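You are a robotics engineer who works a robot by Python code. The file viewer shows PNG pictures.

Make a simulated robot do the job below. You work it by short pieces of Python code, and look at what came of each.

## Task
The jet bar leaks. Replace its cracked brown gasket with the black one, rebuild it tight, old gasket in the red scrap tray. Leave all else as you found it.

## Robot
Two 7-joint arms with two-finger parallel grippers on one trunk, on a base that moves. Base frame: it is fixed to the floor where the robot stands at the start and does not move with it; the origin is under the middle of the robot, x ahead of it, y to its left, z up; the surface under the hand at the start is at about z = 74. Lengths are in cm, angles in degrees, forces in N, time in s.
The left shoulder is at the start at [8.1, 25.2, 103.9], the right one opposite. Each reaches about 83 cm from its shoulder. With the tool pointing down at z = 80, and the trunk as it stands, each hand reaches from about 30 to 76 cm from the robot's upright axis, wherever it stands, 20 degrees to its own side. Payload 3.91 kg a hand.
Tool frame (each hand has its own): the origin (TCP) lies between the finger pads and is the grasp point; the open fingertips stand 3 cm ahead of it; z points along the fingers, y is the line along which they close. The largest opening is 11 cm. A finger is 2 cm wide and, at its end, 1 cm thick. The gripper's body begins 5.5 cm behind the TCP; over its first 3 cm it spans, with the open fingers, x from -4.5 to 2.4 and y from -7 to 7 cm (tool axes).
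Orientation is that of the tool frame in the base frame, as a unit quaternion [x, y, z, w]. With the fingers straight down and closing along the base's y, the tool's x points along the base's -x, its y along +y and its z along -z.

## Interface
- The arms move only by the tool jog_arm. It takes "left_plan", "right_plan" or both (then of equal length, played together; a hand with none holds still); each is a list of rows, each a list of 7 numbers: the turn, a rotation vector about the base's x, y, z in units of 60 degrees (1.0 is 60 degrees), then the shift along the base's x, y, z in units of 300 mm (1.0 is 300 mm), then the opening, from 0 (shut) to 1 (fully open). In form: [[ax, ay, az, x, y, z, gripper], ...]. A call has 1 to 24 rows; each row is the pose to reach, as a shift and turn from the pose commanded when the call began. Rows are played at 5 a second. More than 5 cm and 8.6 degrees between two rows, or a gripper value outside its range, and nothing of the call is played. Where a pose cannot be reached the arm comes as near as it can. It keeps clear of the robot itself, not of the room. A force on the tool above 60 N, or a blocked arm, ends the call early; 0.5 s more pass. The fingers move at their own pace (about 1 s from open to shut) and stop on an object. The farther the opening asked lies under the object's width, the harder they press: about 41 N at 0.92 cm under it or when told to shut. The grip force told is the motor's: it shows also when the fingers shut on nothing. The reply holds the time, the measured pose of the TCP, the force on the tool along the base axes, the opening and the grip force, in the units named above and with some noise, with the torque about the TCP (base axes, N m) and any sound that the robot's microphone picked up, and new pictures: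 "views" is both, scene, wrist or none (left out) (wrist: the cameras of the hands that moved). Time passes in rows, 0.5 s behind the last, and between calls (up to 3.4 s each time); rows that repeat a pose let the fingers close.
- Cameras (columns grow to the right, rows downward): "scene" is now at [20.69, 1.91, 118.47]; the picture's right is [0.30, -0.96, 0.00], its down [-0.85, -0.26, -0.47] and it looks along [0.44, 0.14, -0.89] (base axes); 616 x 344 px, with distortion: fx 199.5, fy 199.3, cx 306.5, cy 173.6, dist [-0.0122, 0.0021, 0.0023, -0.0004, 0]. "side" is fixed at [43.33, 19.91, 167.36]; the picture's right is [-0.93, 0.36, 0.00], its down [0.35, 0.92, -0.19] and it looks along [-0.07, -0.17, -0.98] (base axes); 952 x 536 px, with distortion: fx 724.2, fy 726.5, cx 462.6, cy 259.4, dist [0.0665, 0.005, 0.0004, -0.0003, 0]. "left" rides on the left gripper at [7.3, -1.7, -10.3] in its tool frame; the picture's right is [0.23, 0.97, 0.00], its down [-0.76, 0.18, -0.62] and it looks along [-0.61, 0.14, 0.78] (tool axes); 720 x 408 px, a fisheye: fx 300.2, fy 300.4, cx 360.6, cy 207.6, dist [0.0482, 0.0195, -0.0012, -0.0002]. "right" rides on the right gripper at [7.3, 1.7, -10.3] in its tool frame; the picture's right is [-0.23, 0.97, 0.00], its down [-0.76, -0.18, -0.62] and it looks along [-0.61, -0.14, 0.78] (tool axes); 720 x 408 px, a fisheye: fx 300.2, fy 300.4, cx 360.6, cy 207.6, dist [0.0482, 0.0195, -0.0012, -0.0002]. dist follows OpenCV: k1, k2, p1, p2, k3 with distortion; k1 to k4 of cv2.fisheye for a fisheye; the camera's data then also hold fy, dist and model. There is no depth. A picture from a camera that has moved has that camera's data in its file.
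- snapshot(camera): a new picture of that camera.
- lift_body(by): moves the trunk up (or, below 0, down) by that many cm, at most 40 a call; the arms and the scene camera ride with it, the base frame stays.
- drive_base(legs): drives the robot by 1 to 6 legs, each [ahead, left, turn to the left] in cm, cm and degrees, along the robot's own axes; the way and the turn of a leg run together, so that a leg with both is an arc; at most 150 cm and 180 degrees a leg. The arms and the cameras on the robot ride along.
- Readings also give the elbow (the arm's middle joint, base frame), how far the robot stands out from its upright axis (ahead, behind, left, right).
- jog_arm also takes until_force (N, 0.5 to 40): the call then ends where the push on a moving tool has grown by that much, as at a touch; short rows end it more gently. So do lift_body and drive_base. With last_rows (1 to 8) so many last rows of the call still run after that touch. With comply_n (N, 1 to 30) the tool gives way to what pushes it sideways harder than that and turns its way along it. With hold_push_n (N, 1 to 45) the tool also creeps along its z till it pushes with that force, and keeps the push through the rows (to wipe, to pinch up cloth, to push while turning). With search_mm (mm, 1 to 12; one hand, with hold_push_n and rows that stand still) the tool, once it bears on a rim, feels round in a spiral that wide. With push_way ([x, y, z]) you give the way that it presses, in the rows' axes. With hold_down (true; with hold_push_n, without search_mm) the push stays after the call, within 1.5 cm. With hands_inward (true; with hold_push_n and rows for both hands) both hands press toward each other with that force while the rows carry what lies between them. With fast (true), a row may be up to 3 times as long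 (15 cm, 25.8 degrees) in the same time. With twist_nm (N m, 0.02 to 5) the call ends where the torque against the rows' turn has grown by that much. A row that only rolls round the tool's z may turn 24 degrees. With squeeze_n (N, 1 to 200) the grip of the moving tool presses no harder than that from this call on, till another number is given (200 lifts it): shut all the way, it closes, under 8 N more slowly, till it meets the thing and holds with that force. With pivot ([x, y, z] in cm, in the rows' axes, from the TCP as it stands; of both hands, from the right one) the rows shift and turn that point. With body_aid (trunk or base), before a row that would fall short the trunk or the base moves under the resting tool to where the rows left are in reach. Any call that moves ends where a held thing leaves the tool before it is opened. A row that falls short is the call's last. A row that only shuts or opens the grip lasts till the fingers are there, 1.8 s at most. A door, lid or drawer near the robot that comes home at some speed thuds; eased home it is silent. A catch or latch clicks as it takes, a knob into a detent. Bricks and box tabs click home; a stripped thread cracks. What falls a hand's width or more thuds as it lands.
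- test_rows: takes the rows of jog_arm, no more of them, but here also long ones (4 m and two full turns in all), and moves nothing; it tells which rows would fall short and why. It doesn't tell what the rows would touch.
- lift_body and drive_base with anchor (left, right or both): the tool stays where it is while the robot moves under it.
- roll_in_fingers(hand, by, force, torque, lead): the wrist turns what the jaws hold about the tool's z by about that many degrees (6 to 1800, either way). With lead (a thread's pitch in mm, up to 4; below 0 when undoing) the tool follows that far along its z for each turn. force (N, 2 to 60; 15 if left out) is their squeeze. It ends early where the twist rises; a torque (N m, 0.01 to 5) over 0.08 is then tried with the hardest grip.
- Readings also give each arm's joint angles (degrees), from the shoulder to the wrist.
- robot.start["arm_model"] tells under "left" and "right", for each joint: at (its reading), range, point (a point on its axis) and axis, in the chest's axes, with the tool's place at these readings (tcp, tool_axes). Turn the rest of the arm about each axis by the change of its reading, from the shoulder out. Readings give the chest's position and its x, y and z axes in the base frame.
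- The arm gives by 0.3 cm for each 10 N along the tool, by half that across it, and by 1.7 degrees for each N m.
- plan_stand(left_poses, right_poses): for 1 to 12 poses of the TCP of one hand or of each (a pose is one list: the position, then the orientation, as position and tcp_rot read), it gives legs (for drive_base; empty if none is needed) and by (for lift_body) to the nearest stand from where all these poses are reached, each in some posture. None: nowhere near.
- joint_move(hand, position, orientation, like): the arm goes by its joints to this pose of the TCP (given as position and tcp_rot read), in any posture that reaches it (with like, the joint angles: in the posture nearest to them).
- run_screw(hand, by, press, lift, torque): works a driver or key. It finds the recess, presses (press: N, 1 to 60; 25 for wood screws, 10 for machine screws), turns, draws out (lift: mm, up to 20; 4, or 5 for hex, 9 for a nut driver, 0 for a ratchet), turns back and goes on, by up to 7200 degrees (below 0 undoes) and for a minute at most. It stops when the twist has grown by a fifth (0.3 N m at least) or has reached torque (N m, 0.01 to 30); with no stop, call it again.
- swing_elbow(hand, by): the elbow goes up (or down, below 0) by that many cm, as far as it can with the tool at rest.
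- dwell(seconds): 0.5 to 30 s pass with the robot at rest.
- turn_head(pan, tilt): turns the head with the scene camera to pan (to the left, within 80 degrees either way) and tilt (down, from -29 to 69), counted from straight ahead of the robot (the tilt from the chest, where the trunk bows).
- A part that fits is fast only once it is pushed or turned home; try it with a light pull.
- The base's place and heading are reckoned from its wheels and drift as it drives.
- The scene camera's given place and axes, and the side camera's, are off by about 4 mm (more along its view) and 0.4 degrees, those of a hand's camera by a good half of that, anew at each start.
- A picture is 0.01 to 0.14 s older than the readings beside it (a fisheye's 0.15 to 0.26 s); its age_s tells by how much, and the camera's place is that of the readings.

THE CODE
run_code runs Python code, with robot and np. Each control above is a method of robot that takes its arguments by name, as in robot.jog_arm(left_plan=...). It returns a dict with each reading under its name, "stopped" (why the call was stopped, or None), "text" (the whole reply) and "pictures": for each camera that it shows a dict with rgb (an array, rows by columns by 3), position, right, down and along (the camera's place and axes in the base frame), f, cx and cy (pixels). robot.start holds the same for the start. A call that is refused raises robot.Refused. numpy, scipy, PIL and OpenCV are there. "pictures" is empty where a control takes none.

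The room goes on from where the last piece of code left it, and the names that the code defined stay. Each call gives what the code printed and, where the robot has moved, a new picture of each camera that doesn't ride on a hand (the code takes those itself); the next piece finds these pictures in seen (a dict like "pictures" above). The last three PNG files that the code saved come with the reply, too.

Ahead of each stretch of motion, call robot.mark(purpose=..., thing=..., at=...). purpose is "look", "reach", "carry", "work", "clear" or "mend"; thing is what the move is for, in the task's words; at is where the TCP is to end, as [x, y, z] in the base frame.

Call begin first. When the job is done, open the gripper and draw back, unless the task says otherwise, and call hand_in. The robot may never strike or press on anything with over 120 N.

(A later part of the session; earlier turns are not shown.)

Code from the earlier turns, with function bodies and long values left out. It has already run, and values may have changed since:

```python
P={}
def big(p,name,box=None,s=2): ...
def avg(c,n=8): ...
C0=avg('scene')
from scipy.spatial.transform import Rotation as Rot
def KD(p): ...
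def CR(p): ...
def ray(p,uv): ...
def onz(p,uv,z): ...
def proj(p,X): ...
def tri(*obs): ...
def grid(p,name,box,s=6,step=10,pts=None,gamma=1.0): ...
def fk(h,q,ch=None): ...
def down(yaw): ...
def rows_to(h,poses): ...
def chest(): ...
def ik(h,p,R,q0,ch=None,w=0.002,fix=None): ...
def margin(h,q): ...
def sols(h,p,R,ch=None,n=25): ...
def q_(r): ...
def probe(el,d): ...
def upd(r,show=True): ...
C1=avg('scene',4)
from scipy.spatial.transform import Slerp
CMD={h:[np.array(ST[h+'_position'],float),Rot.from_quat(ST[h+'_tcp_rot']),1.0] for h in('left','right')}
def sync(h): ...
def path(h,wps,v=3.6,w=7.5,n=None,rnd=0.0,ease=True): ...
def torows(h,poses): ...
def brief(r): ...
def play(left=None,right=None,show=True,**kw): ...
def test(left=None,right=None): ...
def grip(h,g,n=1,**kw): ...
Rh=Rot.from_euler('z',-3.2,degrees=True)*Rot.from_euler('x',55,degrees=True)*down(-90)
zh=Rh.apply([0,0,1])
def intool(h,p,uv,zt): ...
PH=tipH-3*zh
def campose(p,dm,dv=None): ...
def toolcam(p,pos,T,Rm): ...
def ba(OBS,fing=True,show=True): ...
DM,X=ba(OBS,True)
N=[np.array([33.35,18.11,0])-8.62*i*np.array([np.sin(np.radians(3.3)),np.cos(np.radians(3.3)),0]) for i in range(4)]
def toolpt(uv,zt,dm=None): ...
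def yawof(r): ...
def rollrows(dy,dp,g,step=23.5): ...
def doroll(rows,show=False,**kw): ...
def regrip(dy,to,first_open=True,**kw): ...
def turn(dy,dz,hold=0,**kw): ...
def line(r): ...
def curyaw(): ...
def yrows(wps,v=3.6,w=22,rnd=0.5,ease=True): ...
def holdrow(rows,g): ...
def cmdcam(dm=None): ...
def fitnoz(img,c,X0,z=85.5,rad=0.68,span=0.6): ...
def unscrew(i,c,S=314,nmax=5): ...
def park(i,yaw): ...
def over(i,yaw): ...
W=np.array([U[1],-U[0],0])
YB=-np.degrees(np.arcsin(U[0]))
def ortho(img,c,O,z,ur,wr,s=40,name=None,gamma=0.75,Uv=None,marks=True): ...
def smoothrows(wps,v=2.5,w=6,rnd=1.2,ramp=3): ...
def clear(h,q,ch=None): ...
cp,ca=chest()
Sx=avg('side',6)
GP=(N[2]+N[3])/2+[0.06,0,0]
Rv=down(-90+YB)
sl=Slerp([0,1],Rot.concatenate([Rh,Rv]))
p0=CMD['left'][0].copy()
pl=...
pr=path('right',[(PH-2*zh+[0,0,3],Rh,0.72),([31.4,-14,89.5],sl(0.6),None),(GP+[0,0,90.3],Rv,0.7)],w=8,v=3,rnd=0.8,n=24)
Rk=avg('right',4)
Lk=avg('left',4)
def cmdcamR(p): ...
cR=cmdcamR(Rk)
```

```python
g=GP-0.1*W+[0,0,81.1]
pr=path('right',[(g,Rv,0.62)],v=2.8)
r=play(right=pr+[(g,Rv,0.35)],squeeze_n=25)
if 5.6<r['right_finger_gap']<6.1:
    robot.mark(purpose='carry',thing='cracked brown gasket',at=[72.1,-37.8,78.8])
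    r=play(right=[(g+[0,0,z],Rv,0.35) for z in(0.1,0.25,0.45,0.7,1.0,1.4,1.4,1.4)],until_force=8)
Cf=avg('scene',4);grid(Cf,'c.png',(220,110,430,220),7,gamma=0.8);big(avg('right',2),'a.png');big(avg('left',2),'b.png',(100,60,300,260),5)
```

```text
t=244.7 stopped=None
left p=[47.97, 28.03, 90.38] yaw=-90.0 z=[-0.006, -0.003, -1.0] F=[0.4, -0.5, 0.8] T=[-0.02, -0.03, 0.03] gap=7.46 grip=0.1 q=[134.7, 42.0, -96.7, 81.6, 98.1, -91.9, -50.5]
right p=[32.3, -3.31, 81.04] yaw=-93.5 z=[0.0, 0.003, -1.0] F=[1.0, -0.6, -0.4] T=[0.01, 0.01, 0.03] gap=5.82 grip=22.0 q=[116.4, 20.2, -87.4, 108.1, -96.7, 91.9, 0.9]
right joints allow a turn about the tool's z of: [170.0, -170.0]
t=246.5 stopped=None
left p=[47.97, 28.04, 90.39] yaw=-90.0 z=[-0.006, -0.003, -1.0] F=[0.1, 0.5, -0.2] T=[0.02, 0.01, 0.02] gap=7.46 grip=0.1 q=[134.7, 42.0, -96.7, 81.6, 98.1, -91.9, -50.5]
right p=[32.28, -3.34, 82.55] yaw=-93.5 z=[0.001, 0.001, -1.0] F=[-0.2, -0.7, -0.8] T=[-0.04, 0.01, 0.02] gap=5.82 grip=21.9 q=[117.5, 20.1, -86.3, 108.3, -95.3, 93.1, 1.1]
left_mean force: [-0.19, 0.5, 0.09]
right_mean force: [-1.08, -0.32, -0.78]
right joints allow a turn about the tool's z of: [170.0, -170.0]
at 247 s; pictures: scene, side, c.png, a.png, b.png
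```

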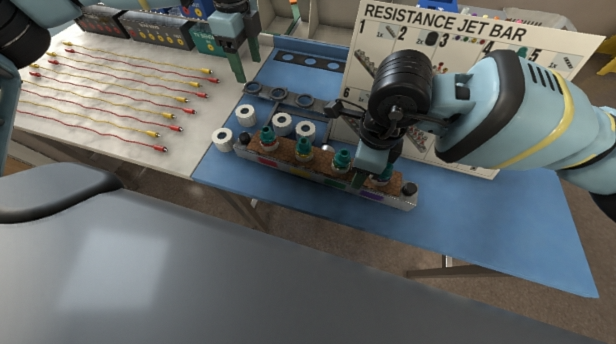

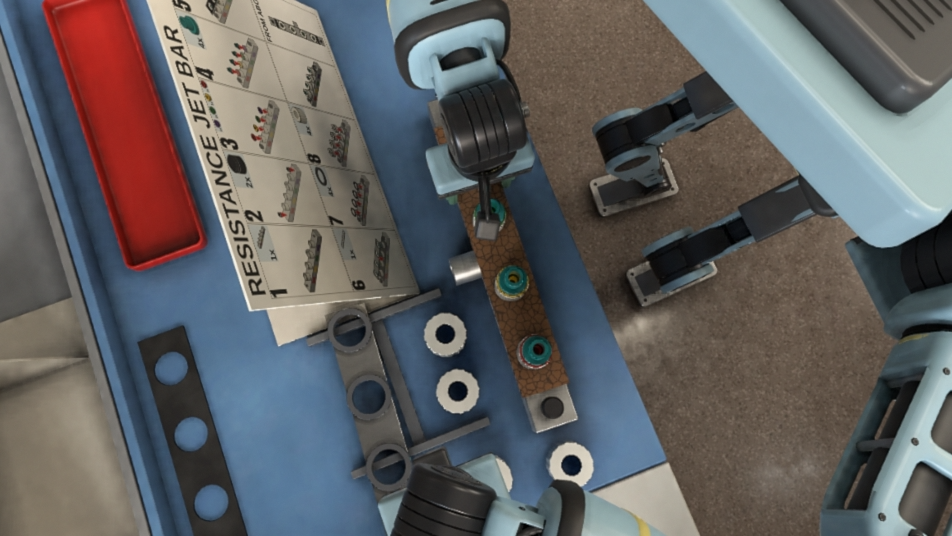

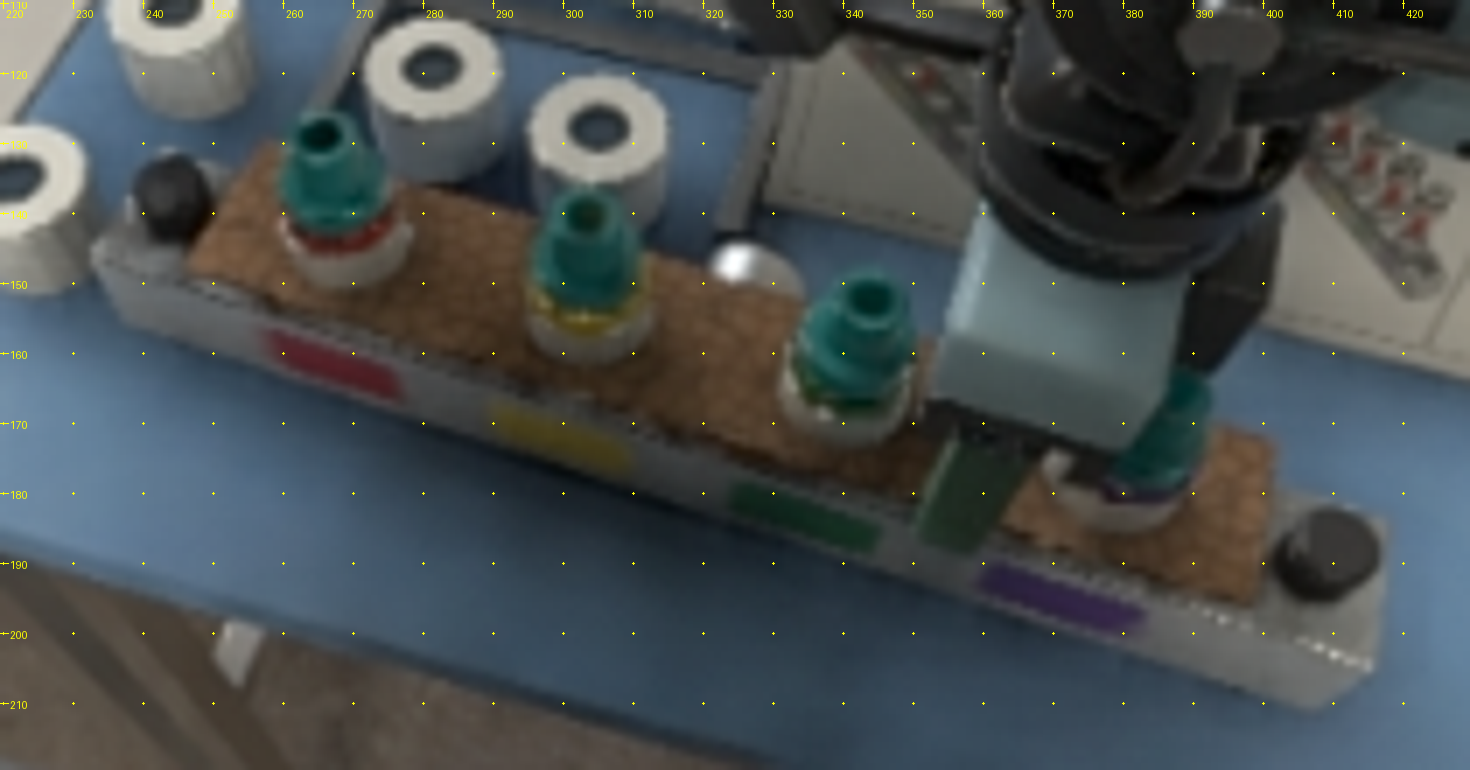

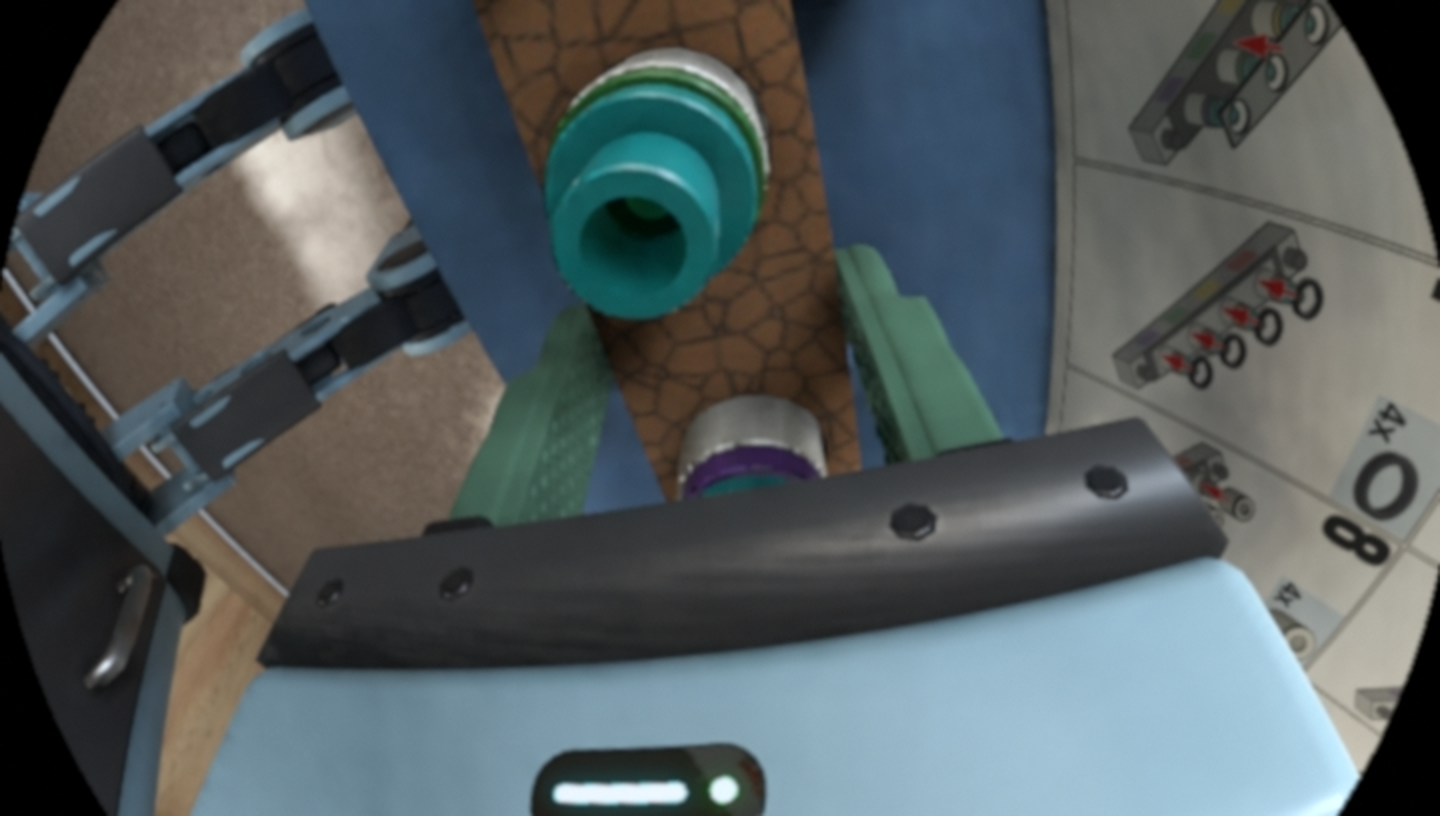

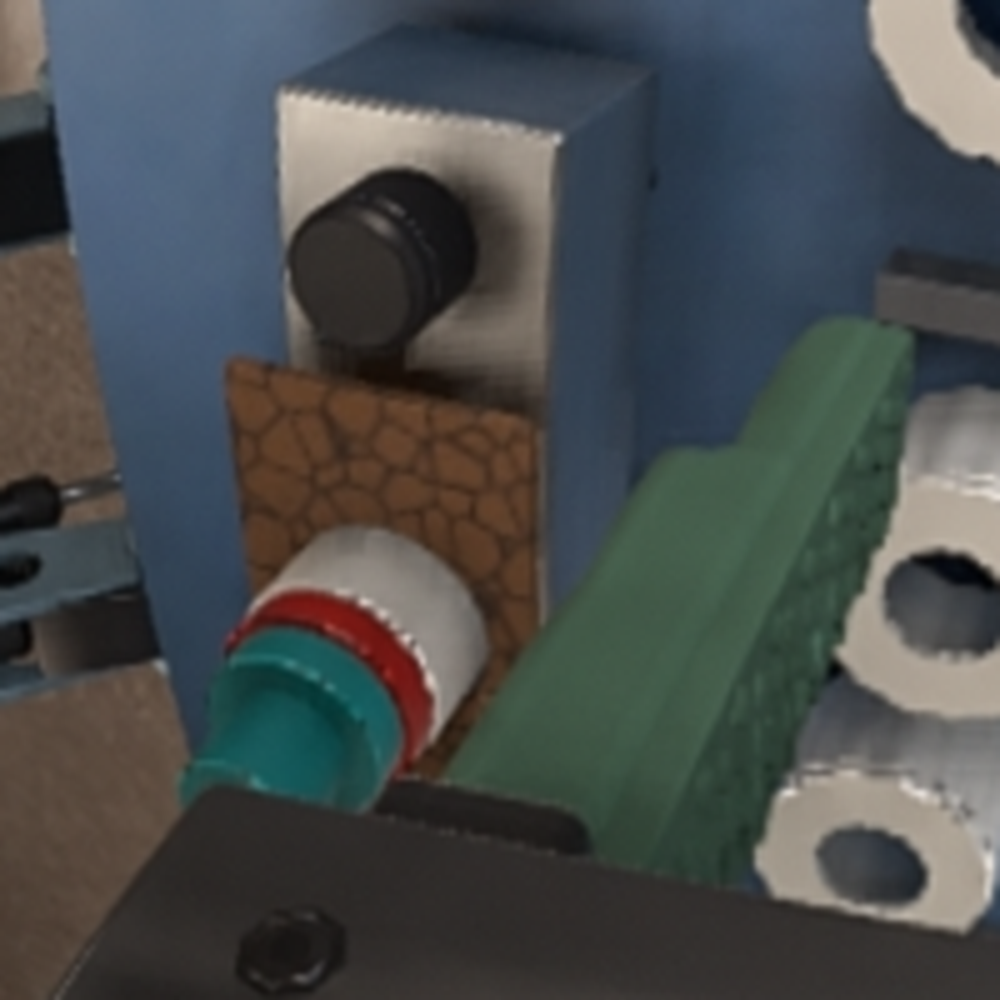

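```python
p=CMD['right'][0].copy()
r=play(right=[(p+[-0.02,0,z],Rv,0.35) for z in np.r_[0.3,0.7,np.arange(1.2,8.3,0.5)]],until_force=4)
Cf=avg('scene',4);grid(Cf,'c.png',(220,90,440,220),7,gamma=0.8);big(avg('left',2),'b.png',(60,60,300,260),4)
```

```text
t=250.4 stopped=None
left p=[47.98, 28.04, 90.38] yaw=-90.0 z=[-0.006, -0.003, -1.0] F=[0.4, 0.3, 1.2] T=[0.04, 0.02, 0.01] gap=7.46 grip=0.0 q=[134.7, 42.0, -96.7, 81.6, 98.1, -91.9, -50.5]
right p=[32.12, -3.24, 90.67] yaw=-93.5 z=[0.001, 0.001, -1.0] F=[0.2, 0.2, 0.2] T=[-0.06, -0.02, 0.0] gap=5.82 grip=22.2 q=[124.5, 19.3, -79.7, 107.4, -86.3, 99.7, 1.7]
right joints allow a turn about the tool's z of: [170.0, -170.0]
at 250 s; pictures: scene, side, c.png, b.png
```

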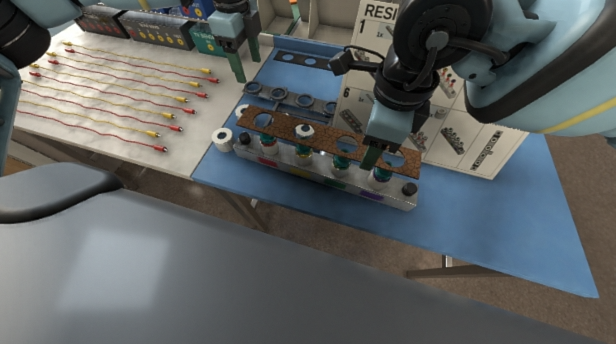

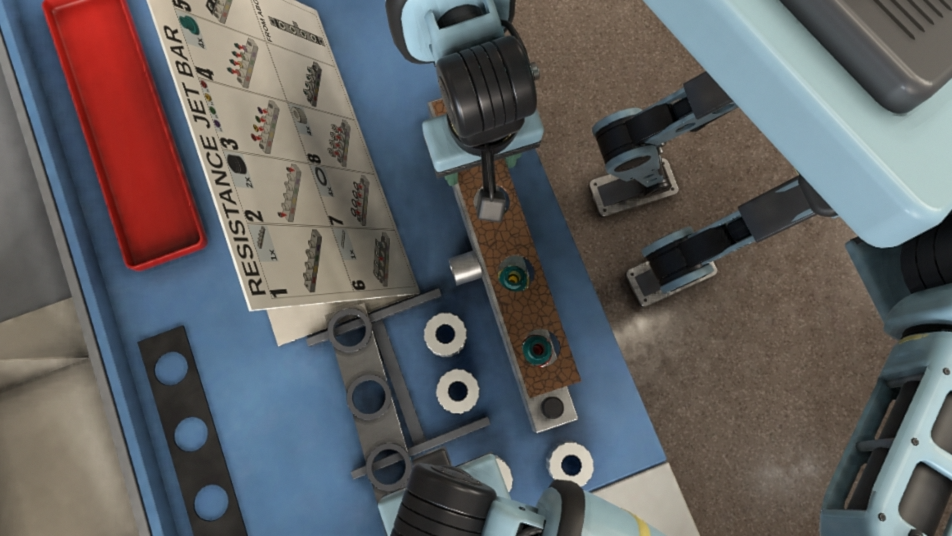

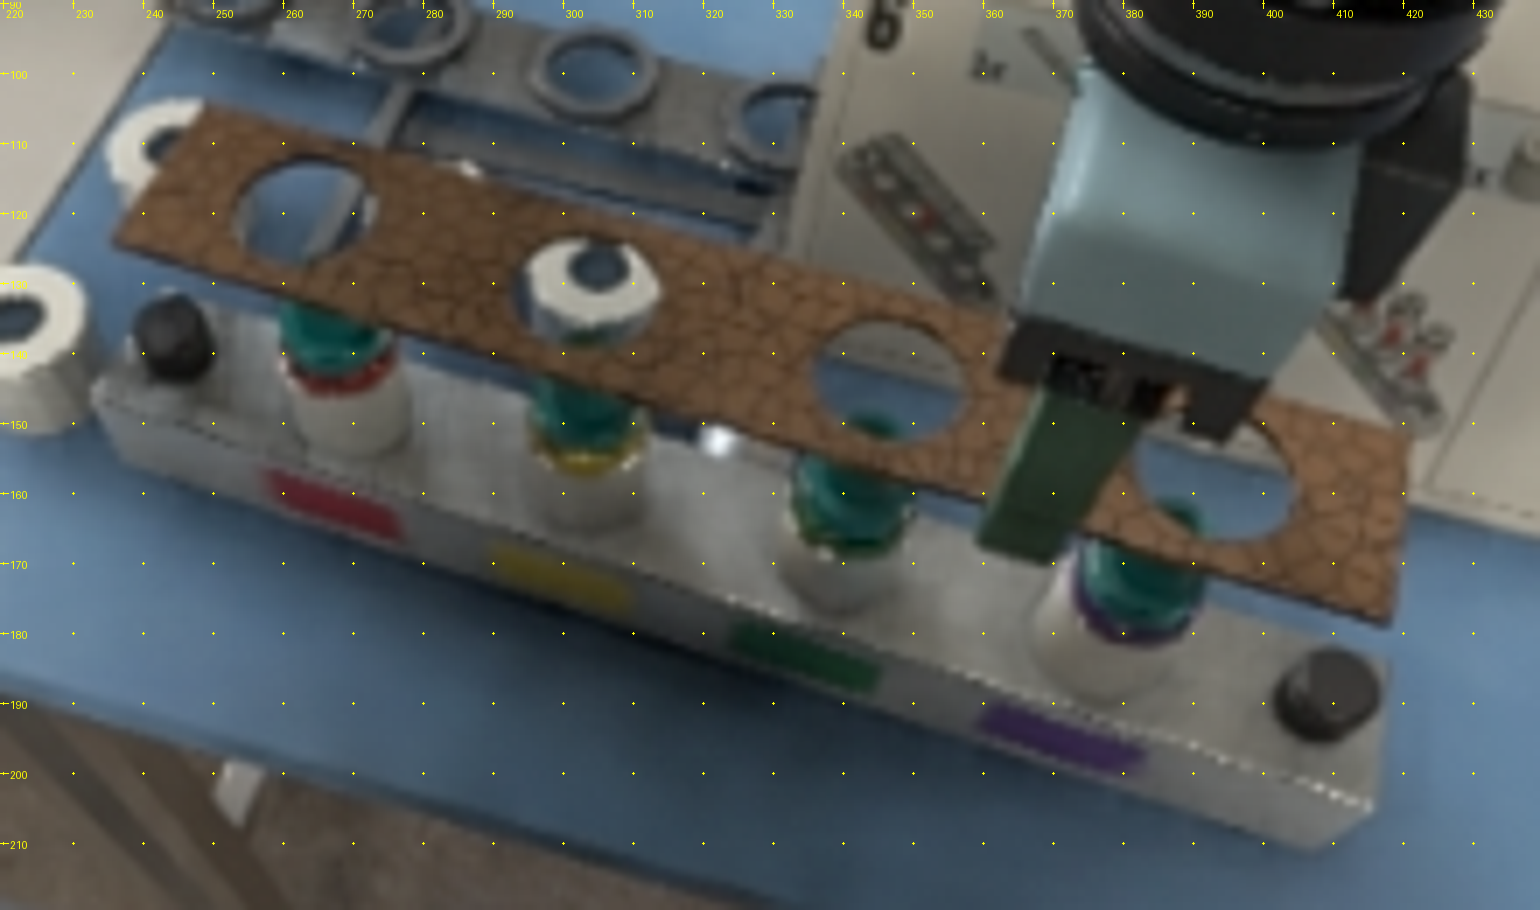

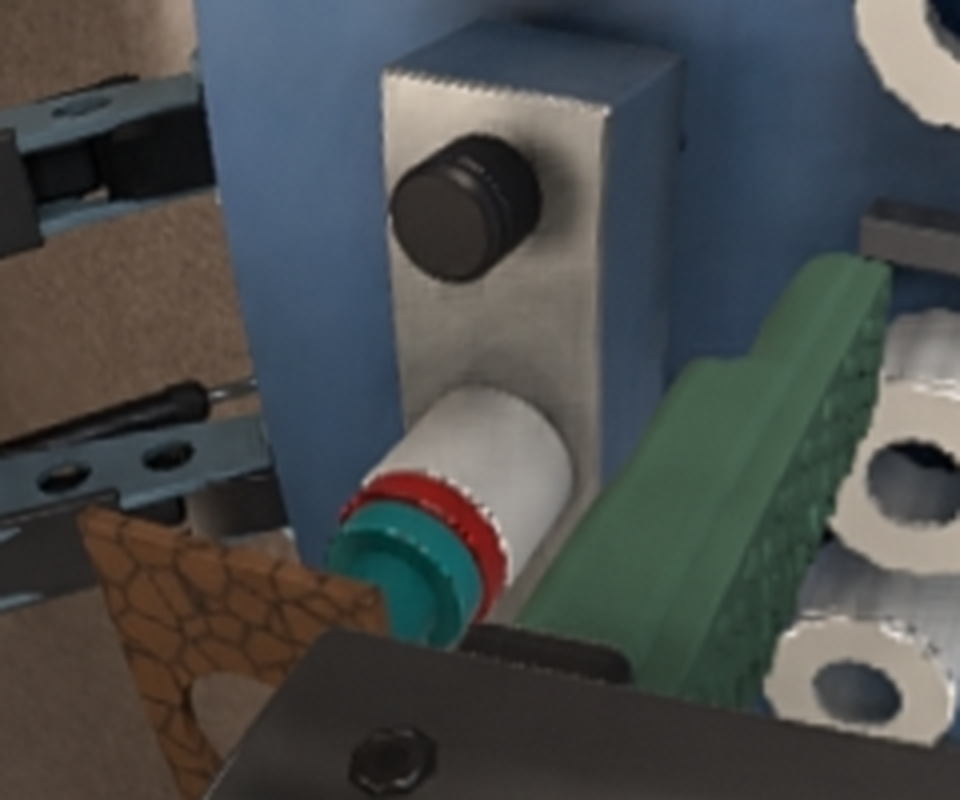

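```python
grid(C0,'a.png',(220,0,360,100),10,gamma=0.8)
grid(C1,'b.png',(230,0,370,80),10,gamma=0.8)
grid(Lk,'c.png',(500,60,720,330),6,gamma=0.8)
```

```text
at 250 s; pictures: a.png, b.png, c.png
```

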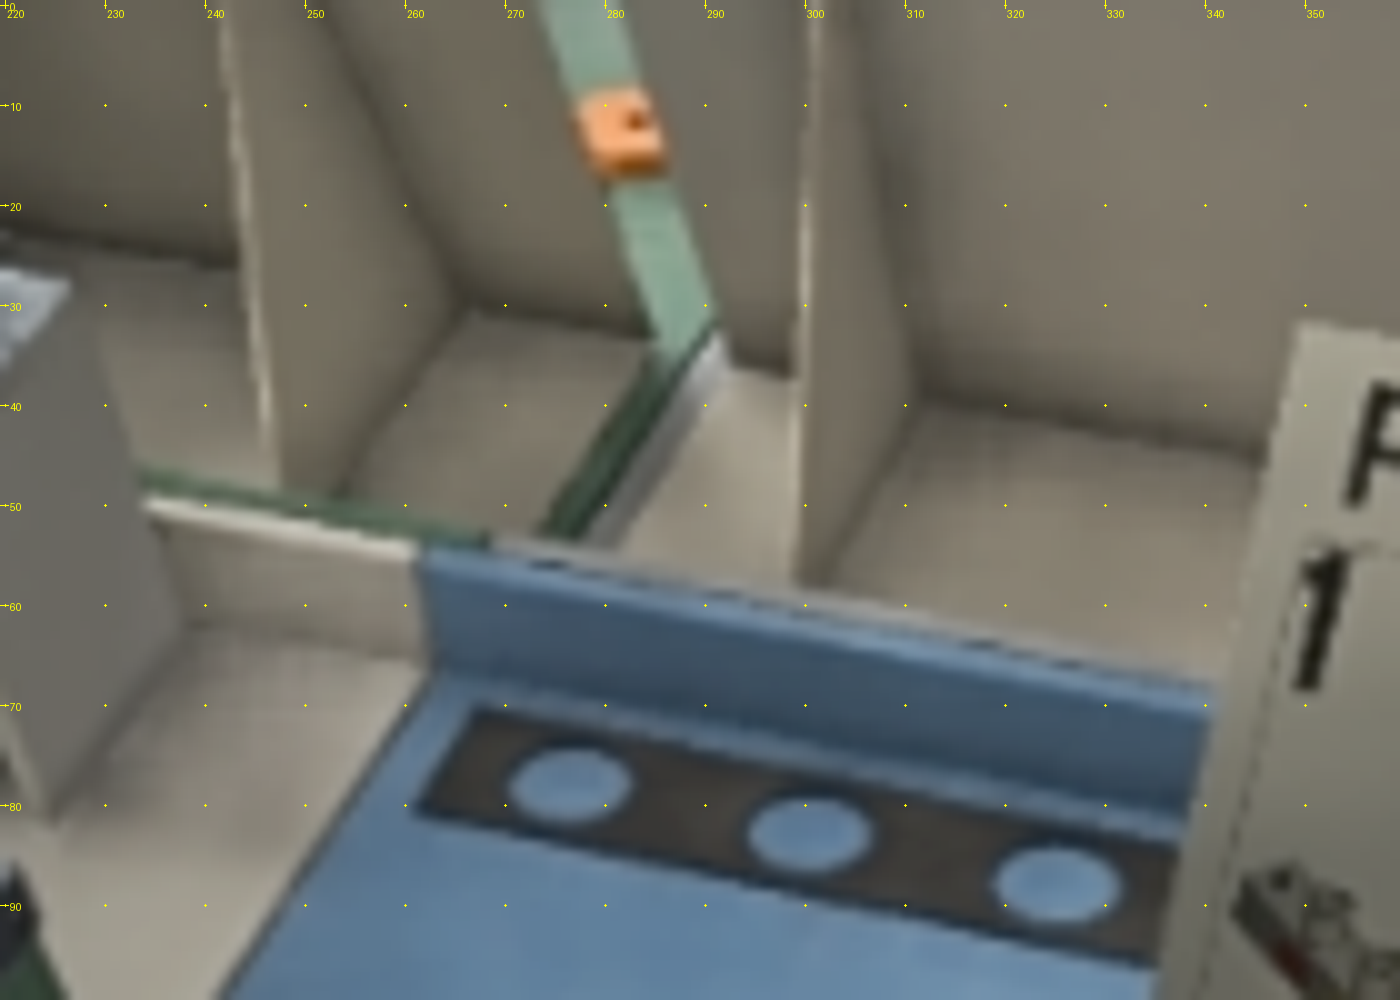

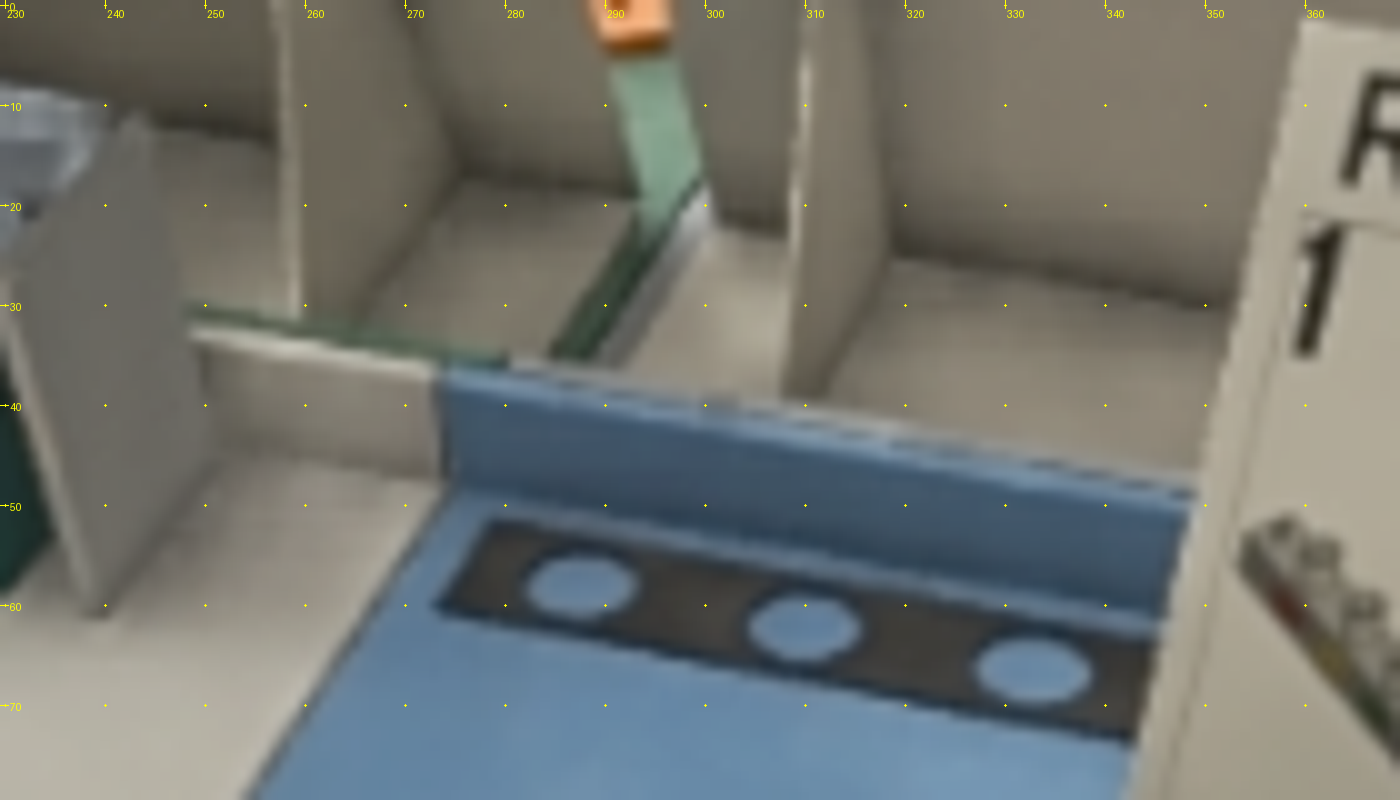

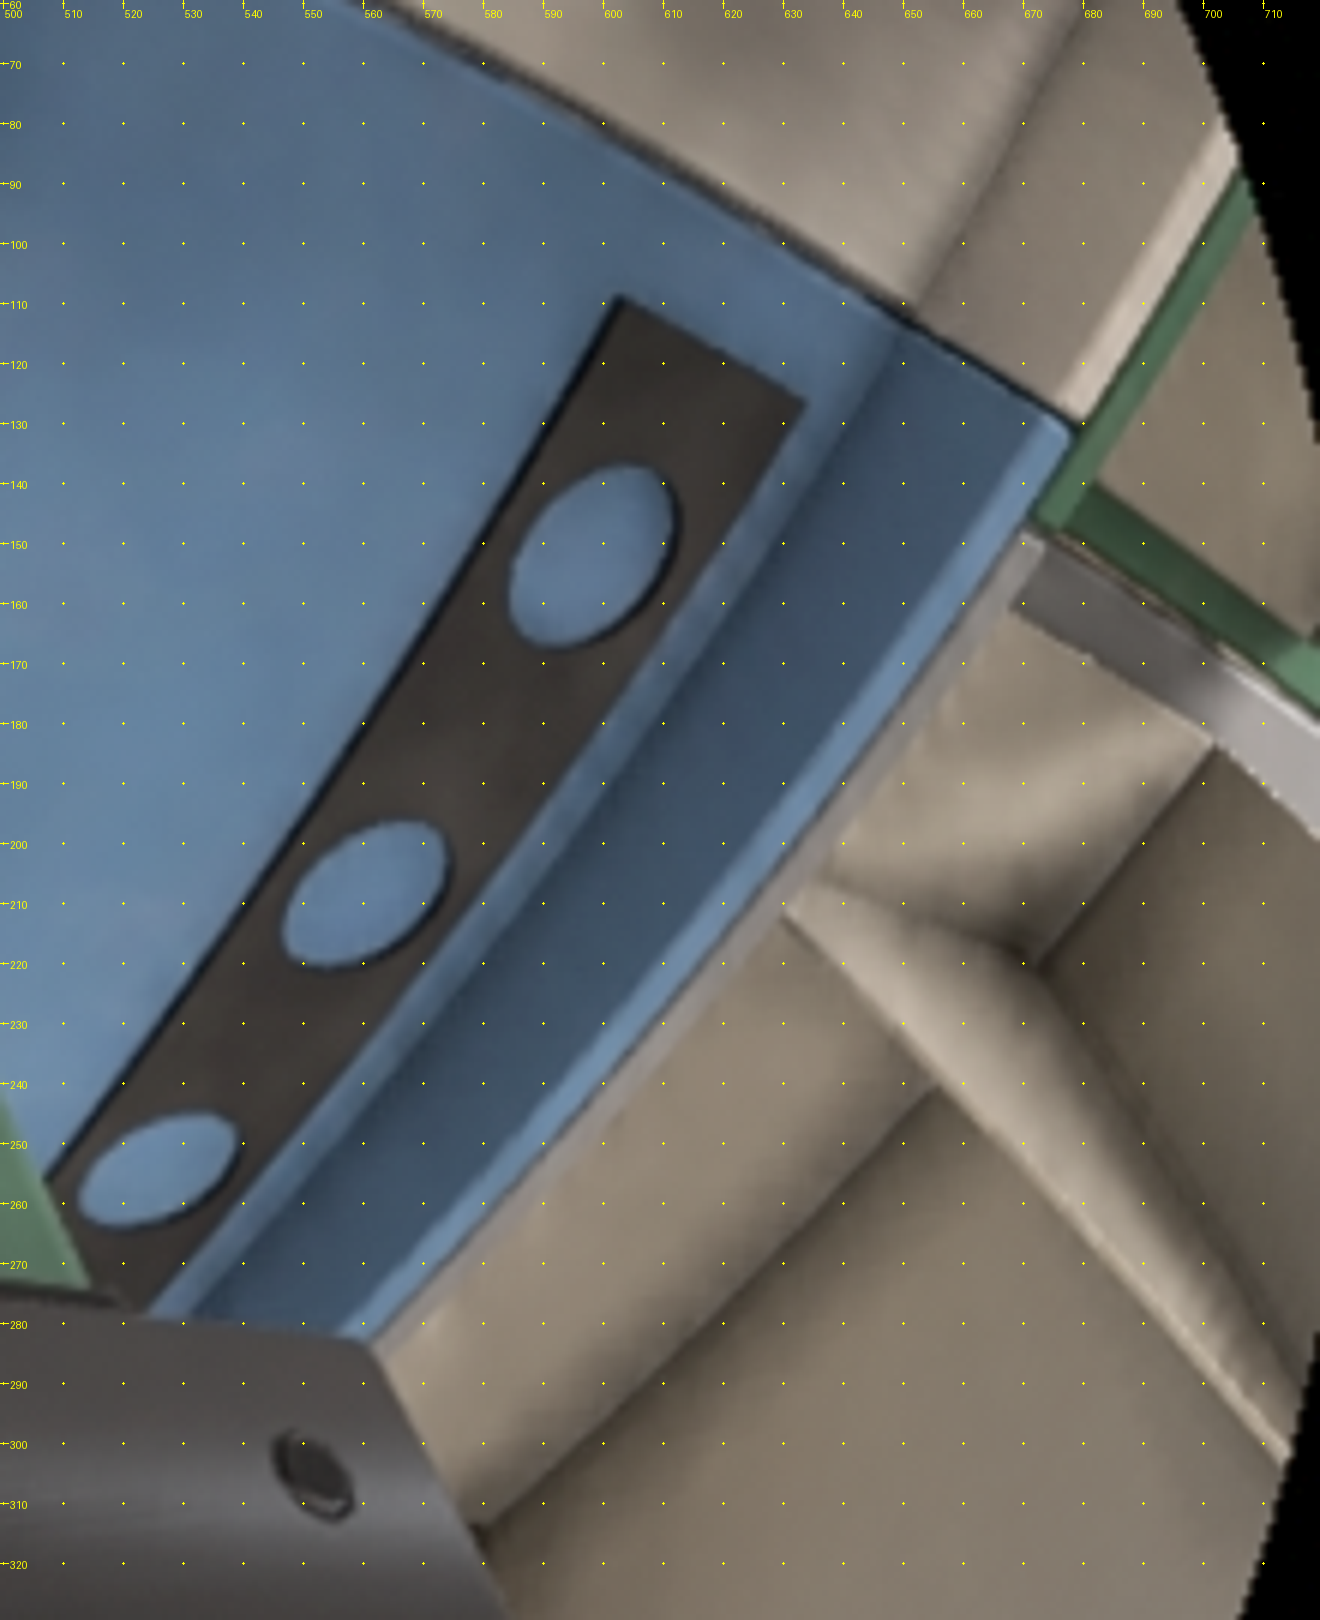

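```python
ck=campose(Lk,DM)
print('gasket',onz(ck,[(602.7,108.7),(634,126.5),(524,279),(598.5,152),(561,208.5),(525.7,254.3)],74.4))
print('wall foot',onz(ck,[(648,114),(600,195),(531,279)],74))
print('wall top',tri((ck,(674,128.5)),(C0,(261.3,56))),tri((ck,(649,113)),(C0,(262.5,66.5))))
p=CMD['right'][0].copy()
pr=path('right',[([34,-8,99],None,None),([44.6,-25.8,107.5],down(-90),None)],v=3.2,rnd=1.5)
test(right=pr)
r=play(right=pr);print(r['right_elbow'],r['left_elbow'],r['chest position'],r['robot x, y, heading'])
```

```text
gasket [[73.22 33.95 74.4 ]
 [79.32 33.94 74.4 ]
 [79.53  7.01 74.4 ]
 [76.24 29.35 74.4 ]
 [76.27 20.76 74.4 ]
 [76.11 12.16 74.4 ]]
wall foot [[80.9  36.06 74.  ]
 [81.73 24.07 74.  ]
 [81.42  6.76 74.  ]]
wall top (array([79.92, 36.18, 78.17]), array([0.52, 0.52])) (array([79.4 , 36.2 , 74.62]), array([0.47, 0.47]))
every row is in reach
t=253.2 stopped=None
left p=[47.97, 28.04, 90.38] yaw=-90.0 z=[-0.006, -0.003, -1.0] F=[0.1, 0.2, 0.3] T=[-0.03, -0.04, 0.0] gap=7.46 grip=0.0 q=[135.5, 42.0, -97.6, 81.6, 98.7, -91.6, -50.6]
right p=[44.76, -25.59, 107.43] yaw=-90.3 z=[-0.001, 0.001, -1.0] F=[1.3, 0.3, -1.1] T=[-0.02, -0.02, 0.0] gap=5.82 grip=21.5 q=[148.0, 36.7, -87.9, 76.2, -74.3, 110.4, -47.3]
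right joints allow a turn about the tool's z of: [220.0, -120.0]
[21.73, -42.75, 114.83] [22.34, 45.13, 108.1] [-5.59, 0.04, 104.38] [-12.0, 0.22, -0.3]
at 253 s; pictures: scene, side
```

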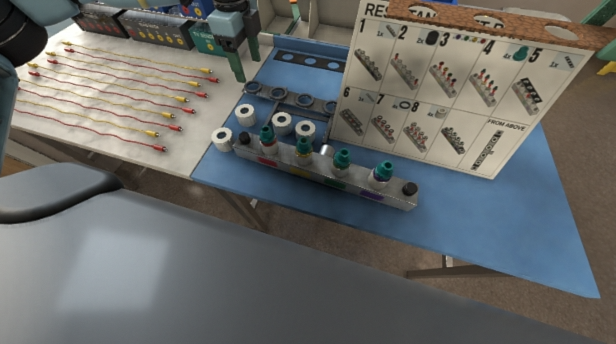

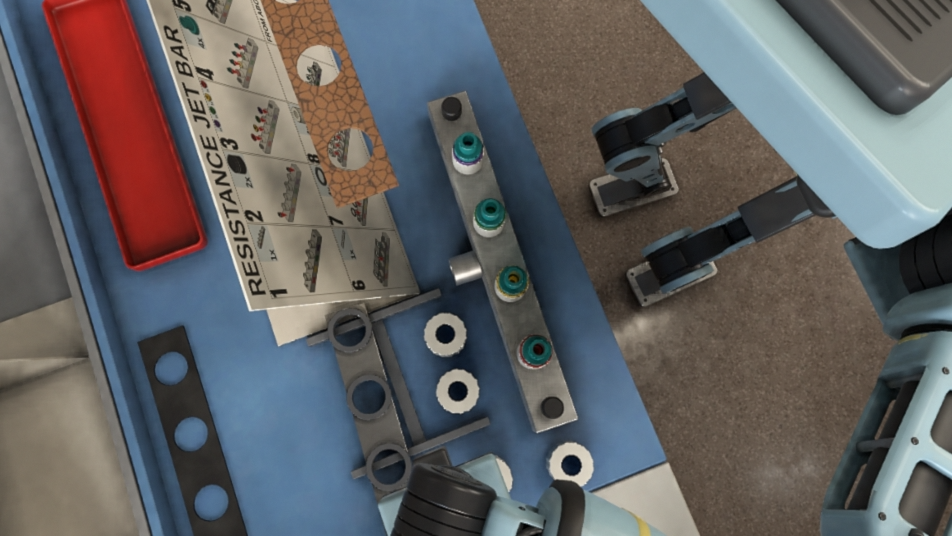

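```python
Sy=avg('side',3);Cy=avg('scene',3);S_bare=Sy
e=tri((Sy,(398,187)),(Cy,(390,17)));print(e)
for z in(103,105): print(z,onz(Sy,[(398,187),(337,207)],z))
if e[0][2]>102.5:
    r=upd(robot.drive_base(legs=[[27.2,-12,0]]))
    sync('left');sync('right')
    Rm_=avg('right',4);Lm=avg('left',4);big(Rm_,'a.png');big(Lm,'b.png')
```

```text
(array([ 42.13,   0.3 , 103.94]), array([0.11, 0.11]))
103 [[ 42.1    0.13 103.  ]
 [ 47.95  -0.09 103.  ]]
105 [[ 42.14   0.74 105.  ]
 [ 47.81   0.53 105.  ]]
clock: 255.6
left_position: [75.42, 15.75, 90.38]
left_tcp_rot: [0.708, 0.707, -0.003, -0.001]
left_contact_force: [0.2, -0.4, 0.3]
left_torque: [0.01, 0.02, 0.01]
left_finger_gap: 7.46
left_grip_force: 0.1
left_joint angles: [135.5, 42.0, -97.6, 81.6, 98.7, -91.6, -50.6]
left_elbow: [49.94, 33.16, 108.15]
right_position: [72.28, -37.81, 107.36]
right_tcp_rot: [0.709, 0.705, 0.0, -0.001]
right_contact_force: [0.4, 0.0, -0.1]
right_torque: [-0.05, -0.02, 0.01]
right_finger_gap: 5.82
right_grip_force: 21.6
right_joint angles: [148.0, 36.7, -87.9, 76.2, -74.3, 110.3, -47.1]
right_elbow: [49.36, -54.84, 115.02]
trunk travel left (down, up): [-29.3, 22.1]
robot x, y, heading: [15.59, -11.93, -0.3]
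stands out: [65.7, 31.6, 52.4, 49.6]
chest position: [21.82, -12.33, 104.23]
chest axes: [[0.829, -0.0028, -0.5592], [0.0034, 1.0, 0.0002], [0.5592, -0.002, 0.829]]
head pan, tilt: [17.2, 62.3]
at 256 s; pictures: scene, side, a.png, b.png
```

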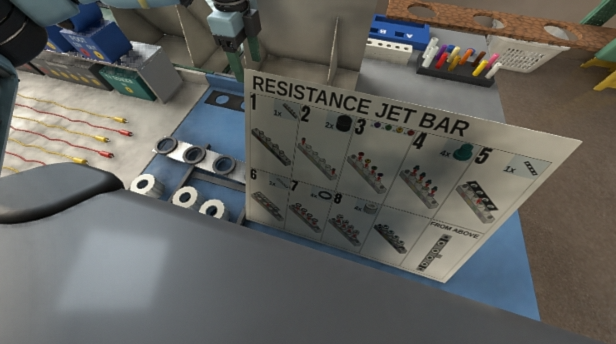

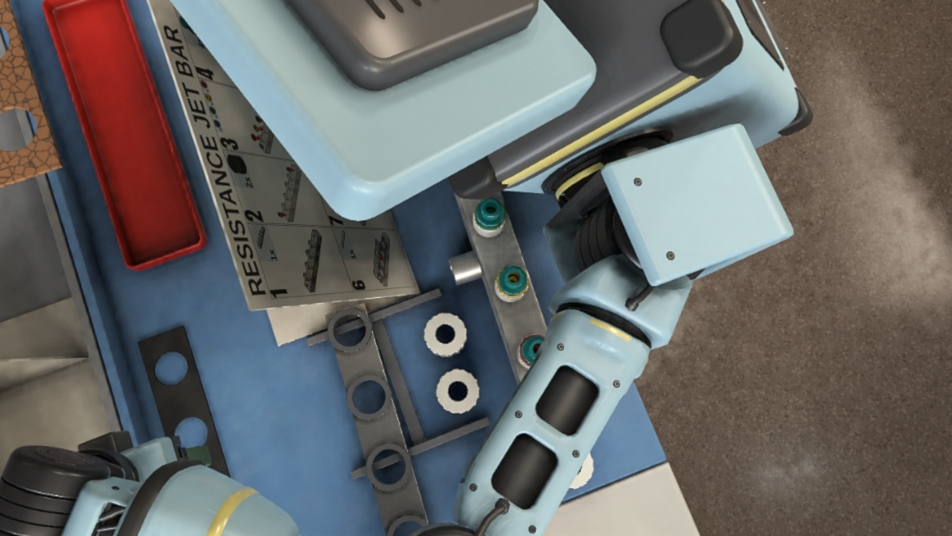

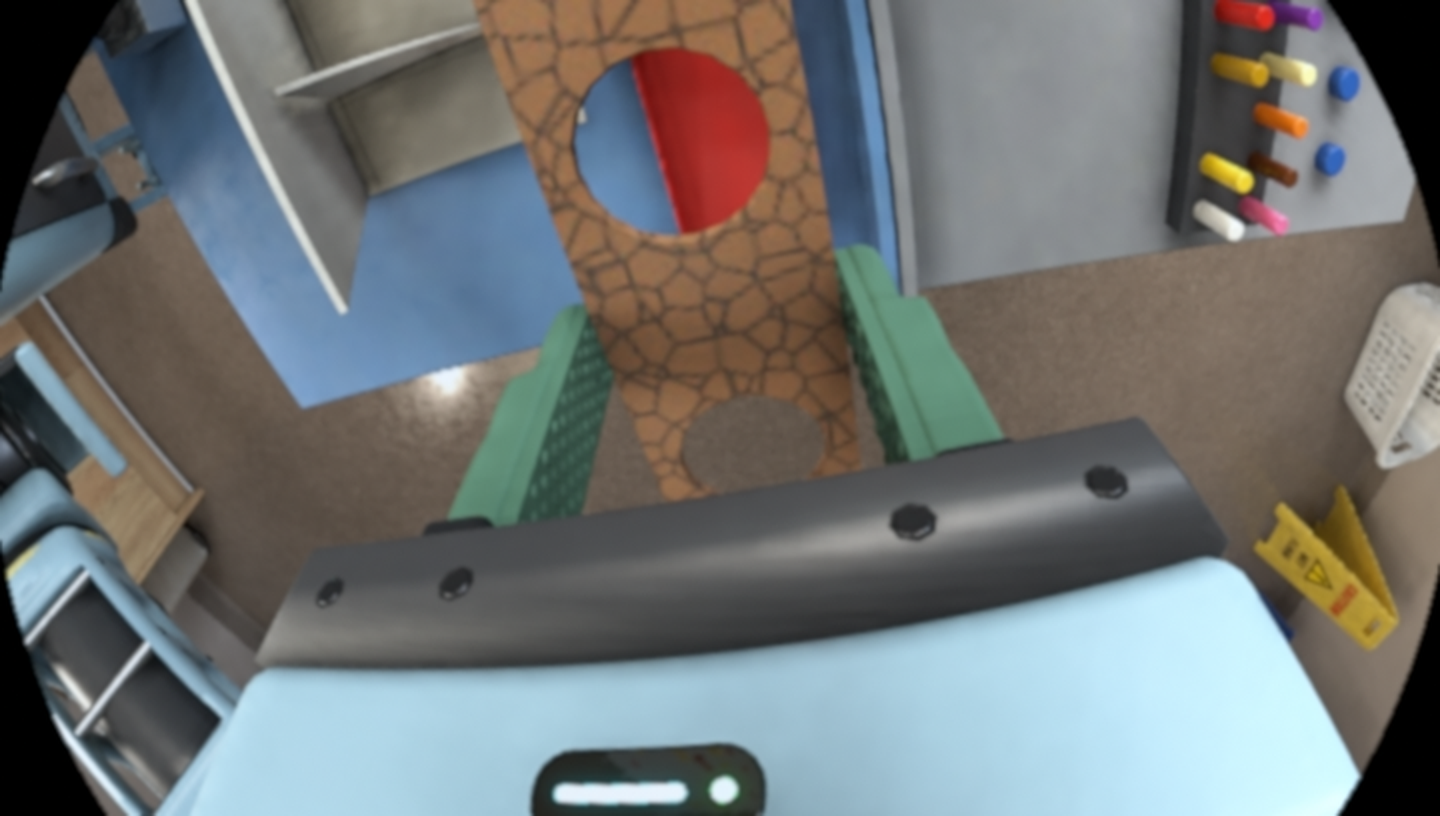

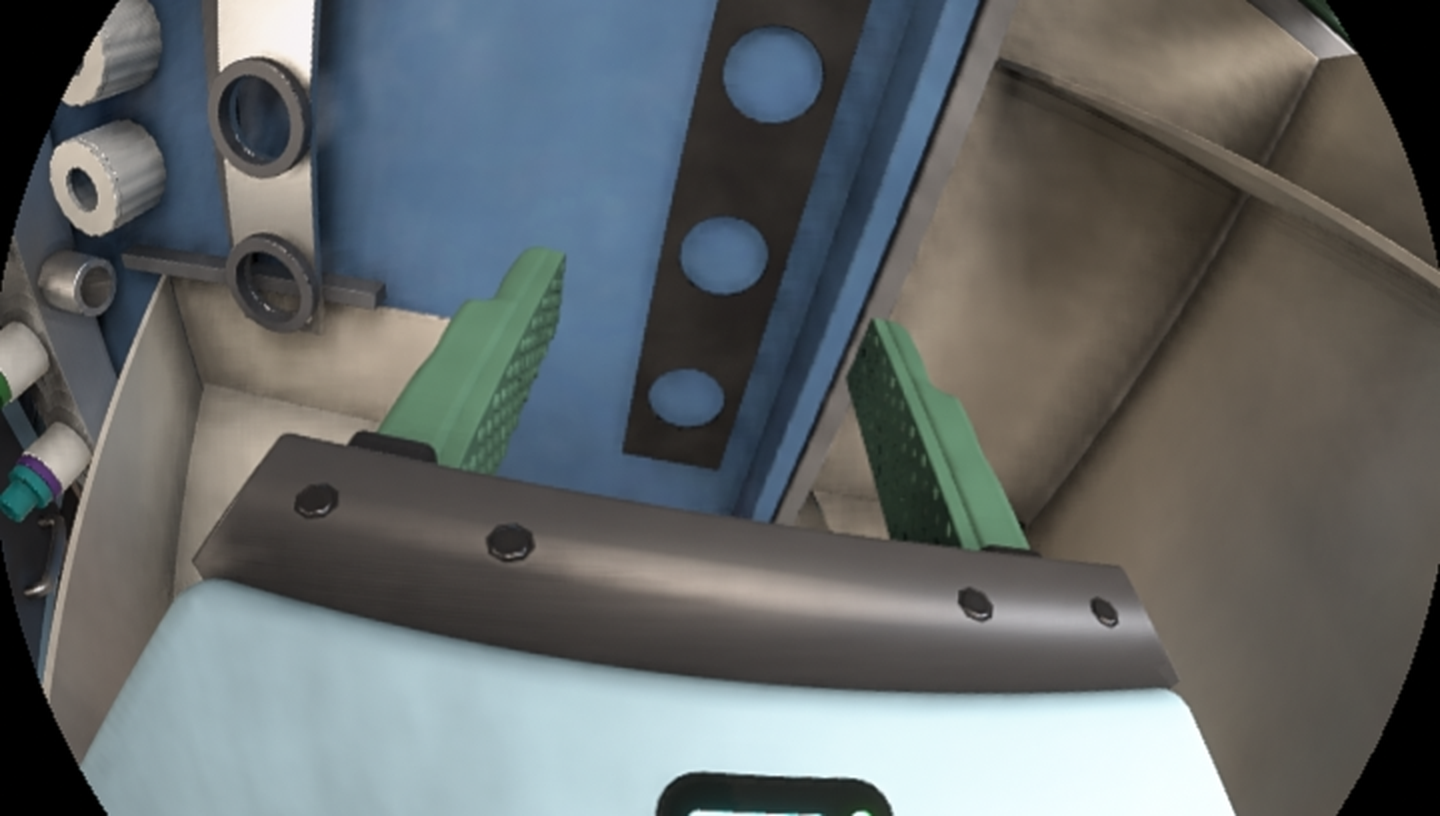

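```python
print('card corner seen by right',onz(Rm_,(172,156),99.7))
CMD['right'][1]=down(-90.2)
pr=path('right',[([72.2,-37.8,93],down(-90),None)],v=3)
r=play(right=pr,show=False);print(r['right_position'],r['right_elbow'],r['right_contact_force'],clear('right',r['right_joint angles']))
if clear('right',r['right_joint angles'])[1]>9.5:
    pr=path('right',[([72.2,-37.8,83],down(-90),None)],v=2.5)
    r=play(right=pr,show=False);print(r['right_position'],r['right_elbow'],r['right_contact_force'],clear('right',r['right_joint angles']))
Rm_=avg('right',4);big(Rm_,'a.png');Sz=avg('side',3);grid(Sz,'b.png',(20,0,240,290),5)
```

```text
card corner seen by right [ 58.   -36.36  99.7 ]
[72.13, -37.9, 92.92] [49.26, -58.38, 108.58] [0.0, -0.3, -0.7] [24.26 15.23 13.78]
[72.05, -37.79, 82.91] [49.25, -58.6, 103.81] [0.0, -0.3, -2.0] [23.11 10.81 13.78]
at 259 s; pictures: scene, side, a.png, b.png
```

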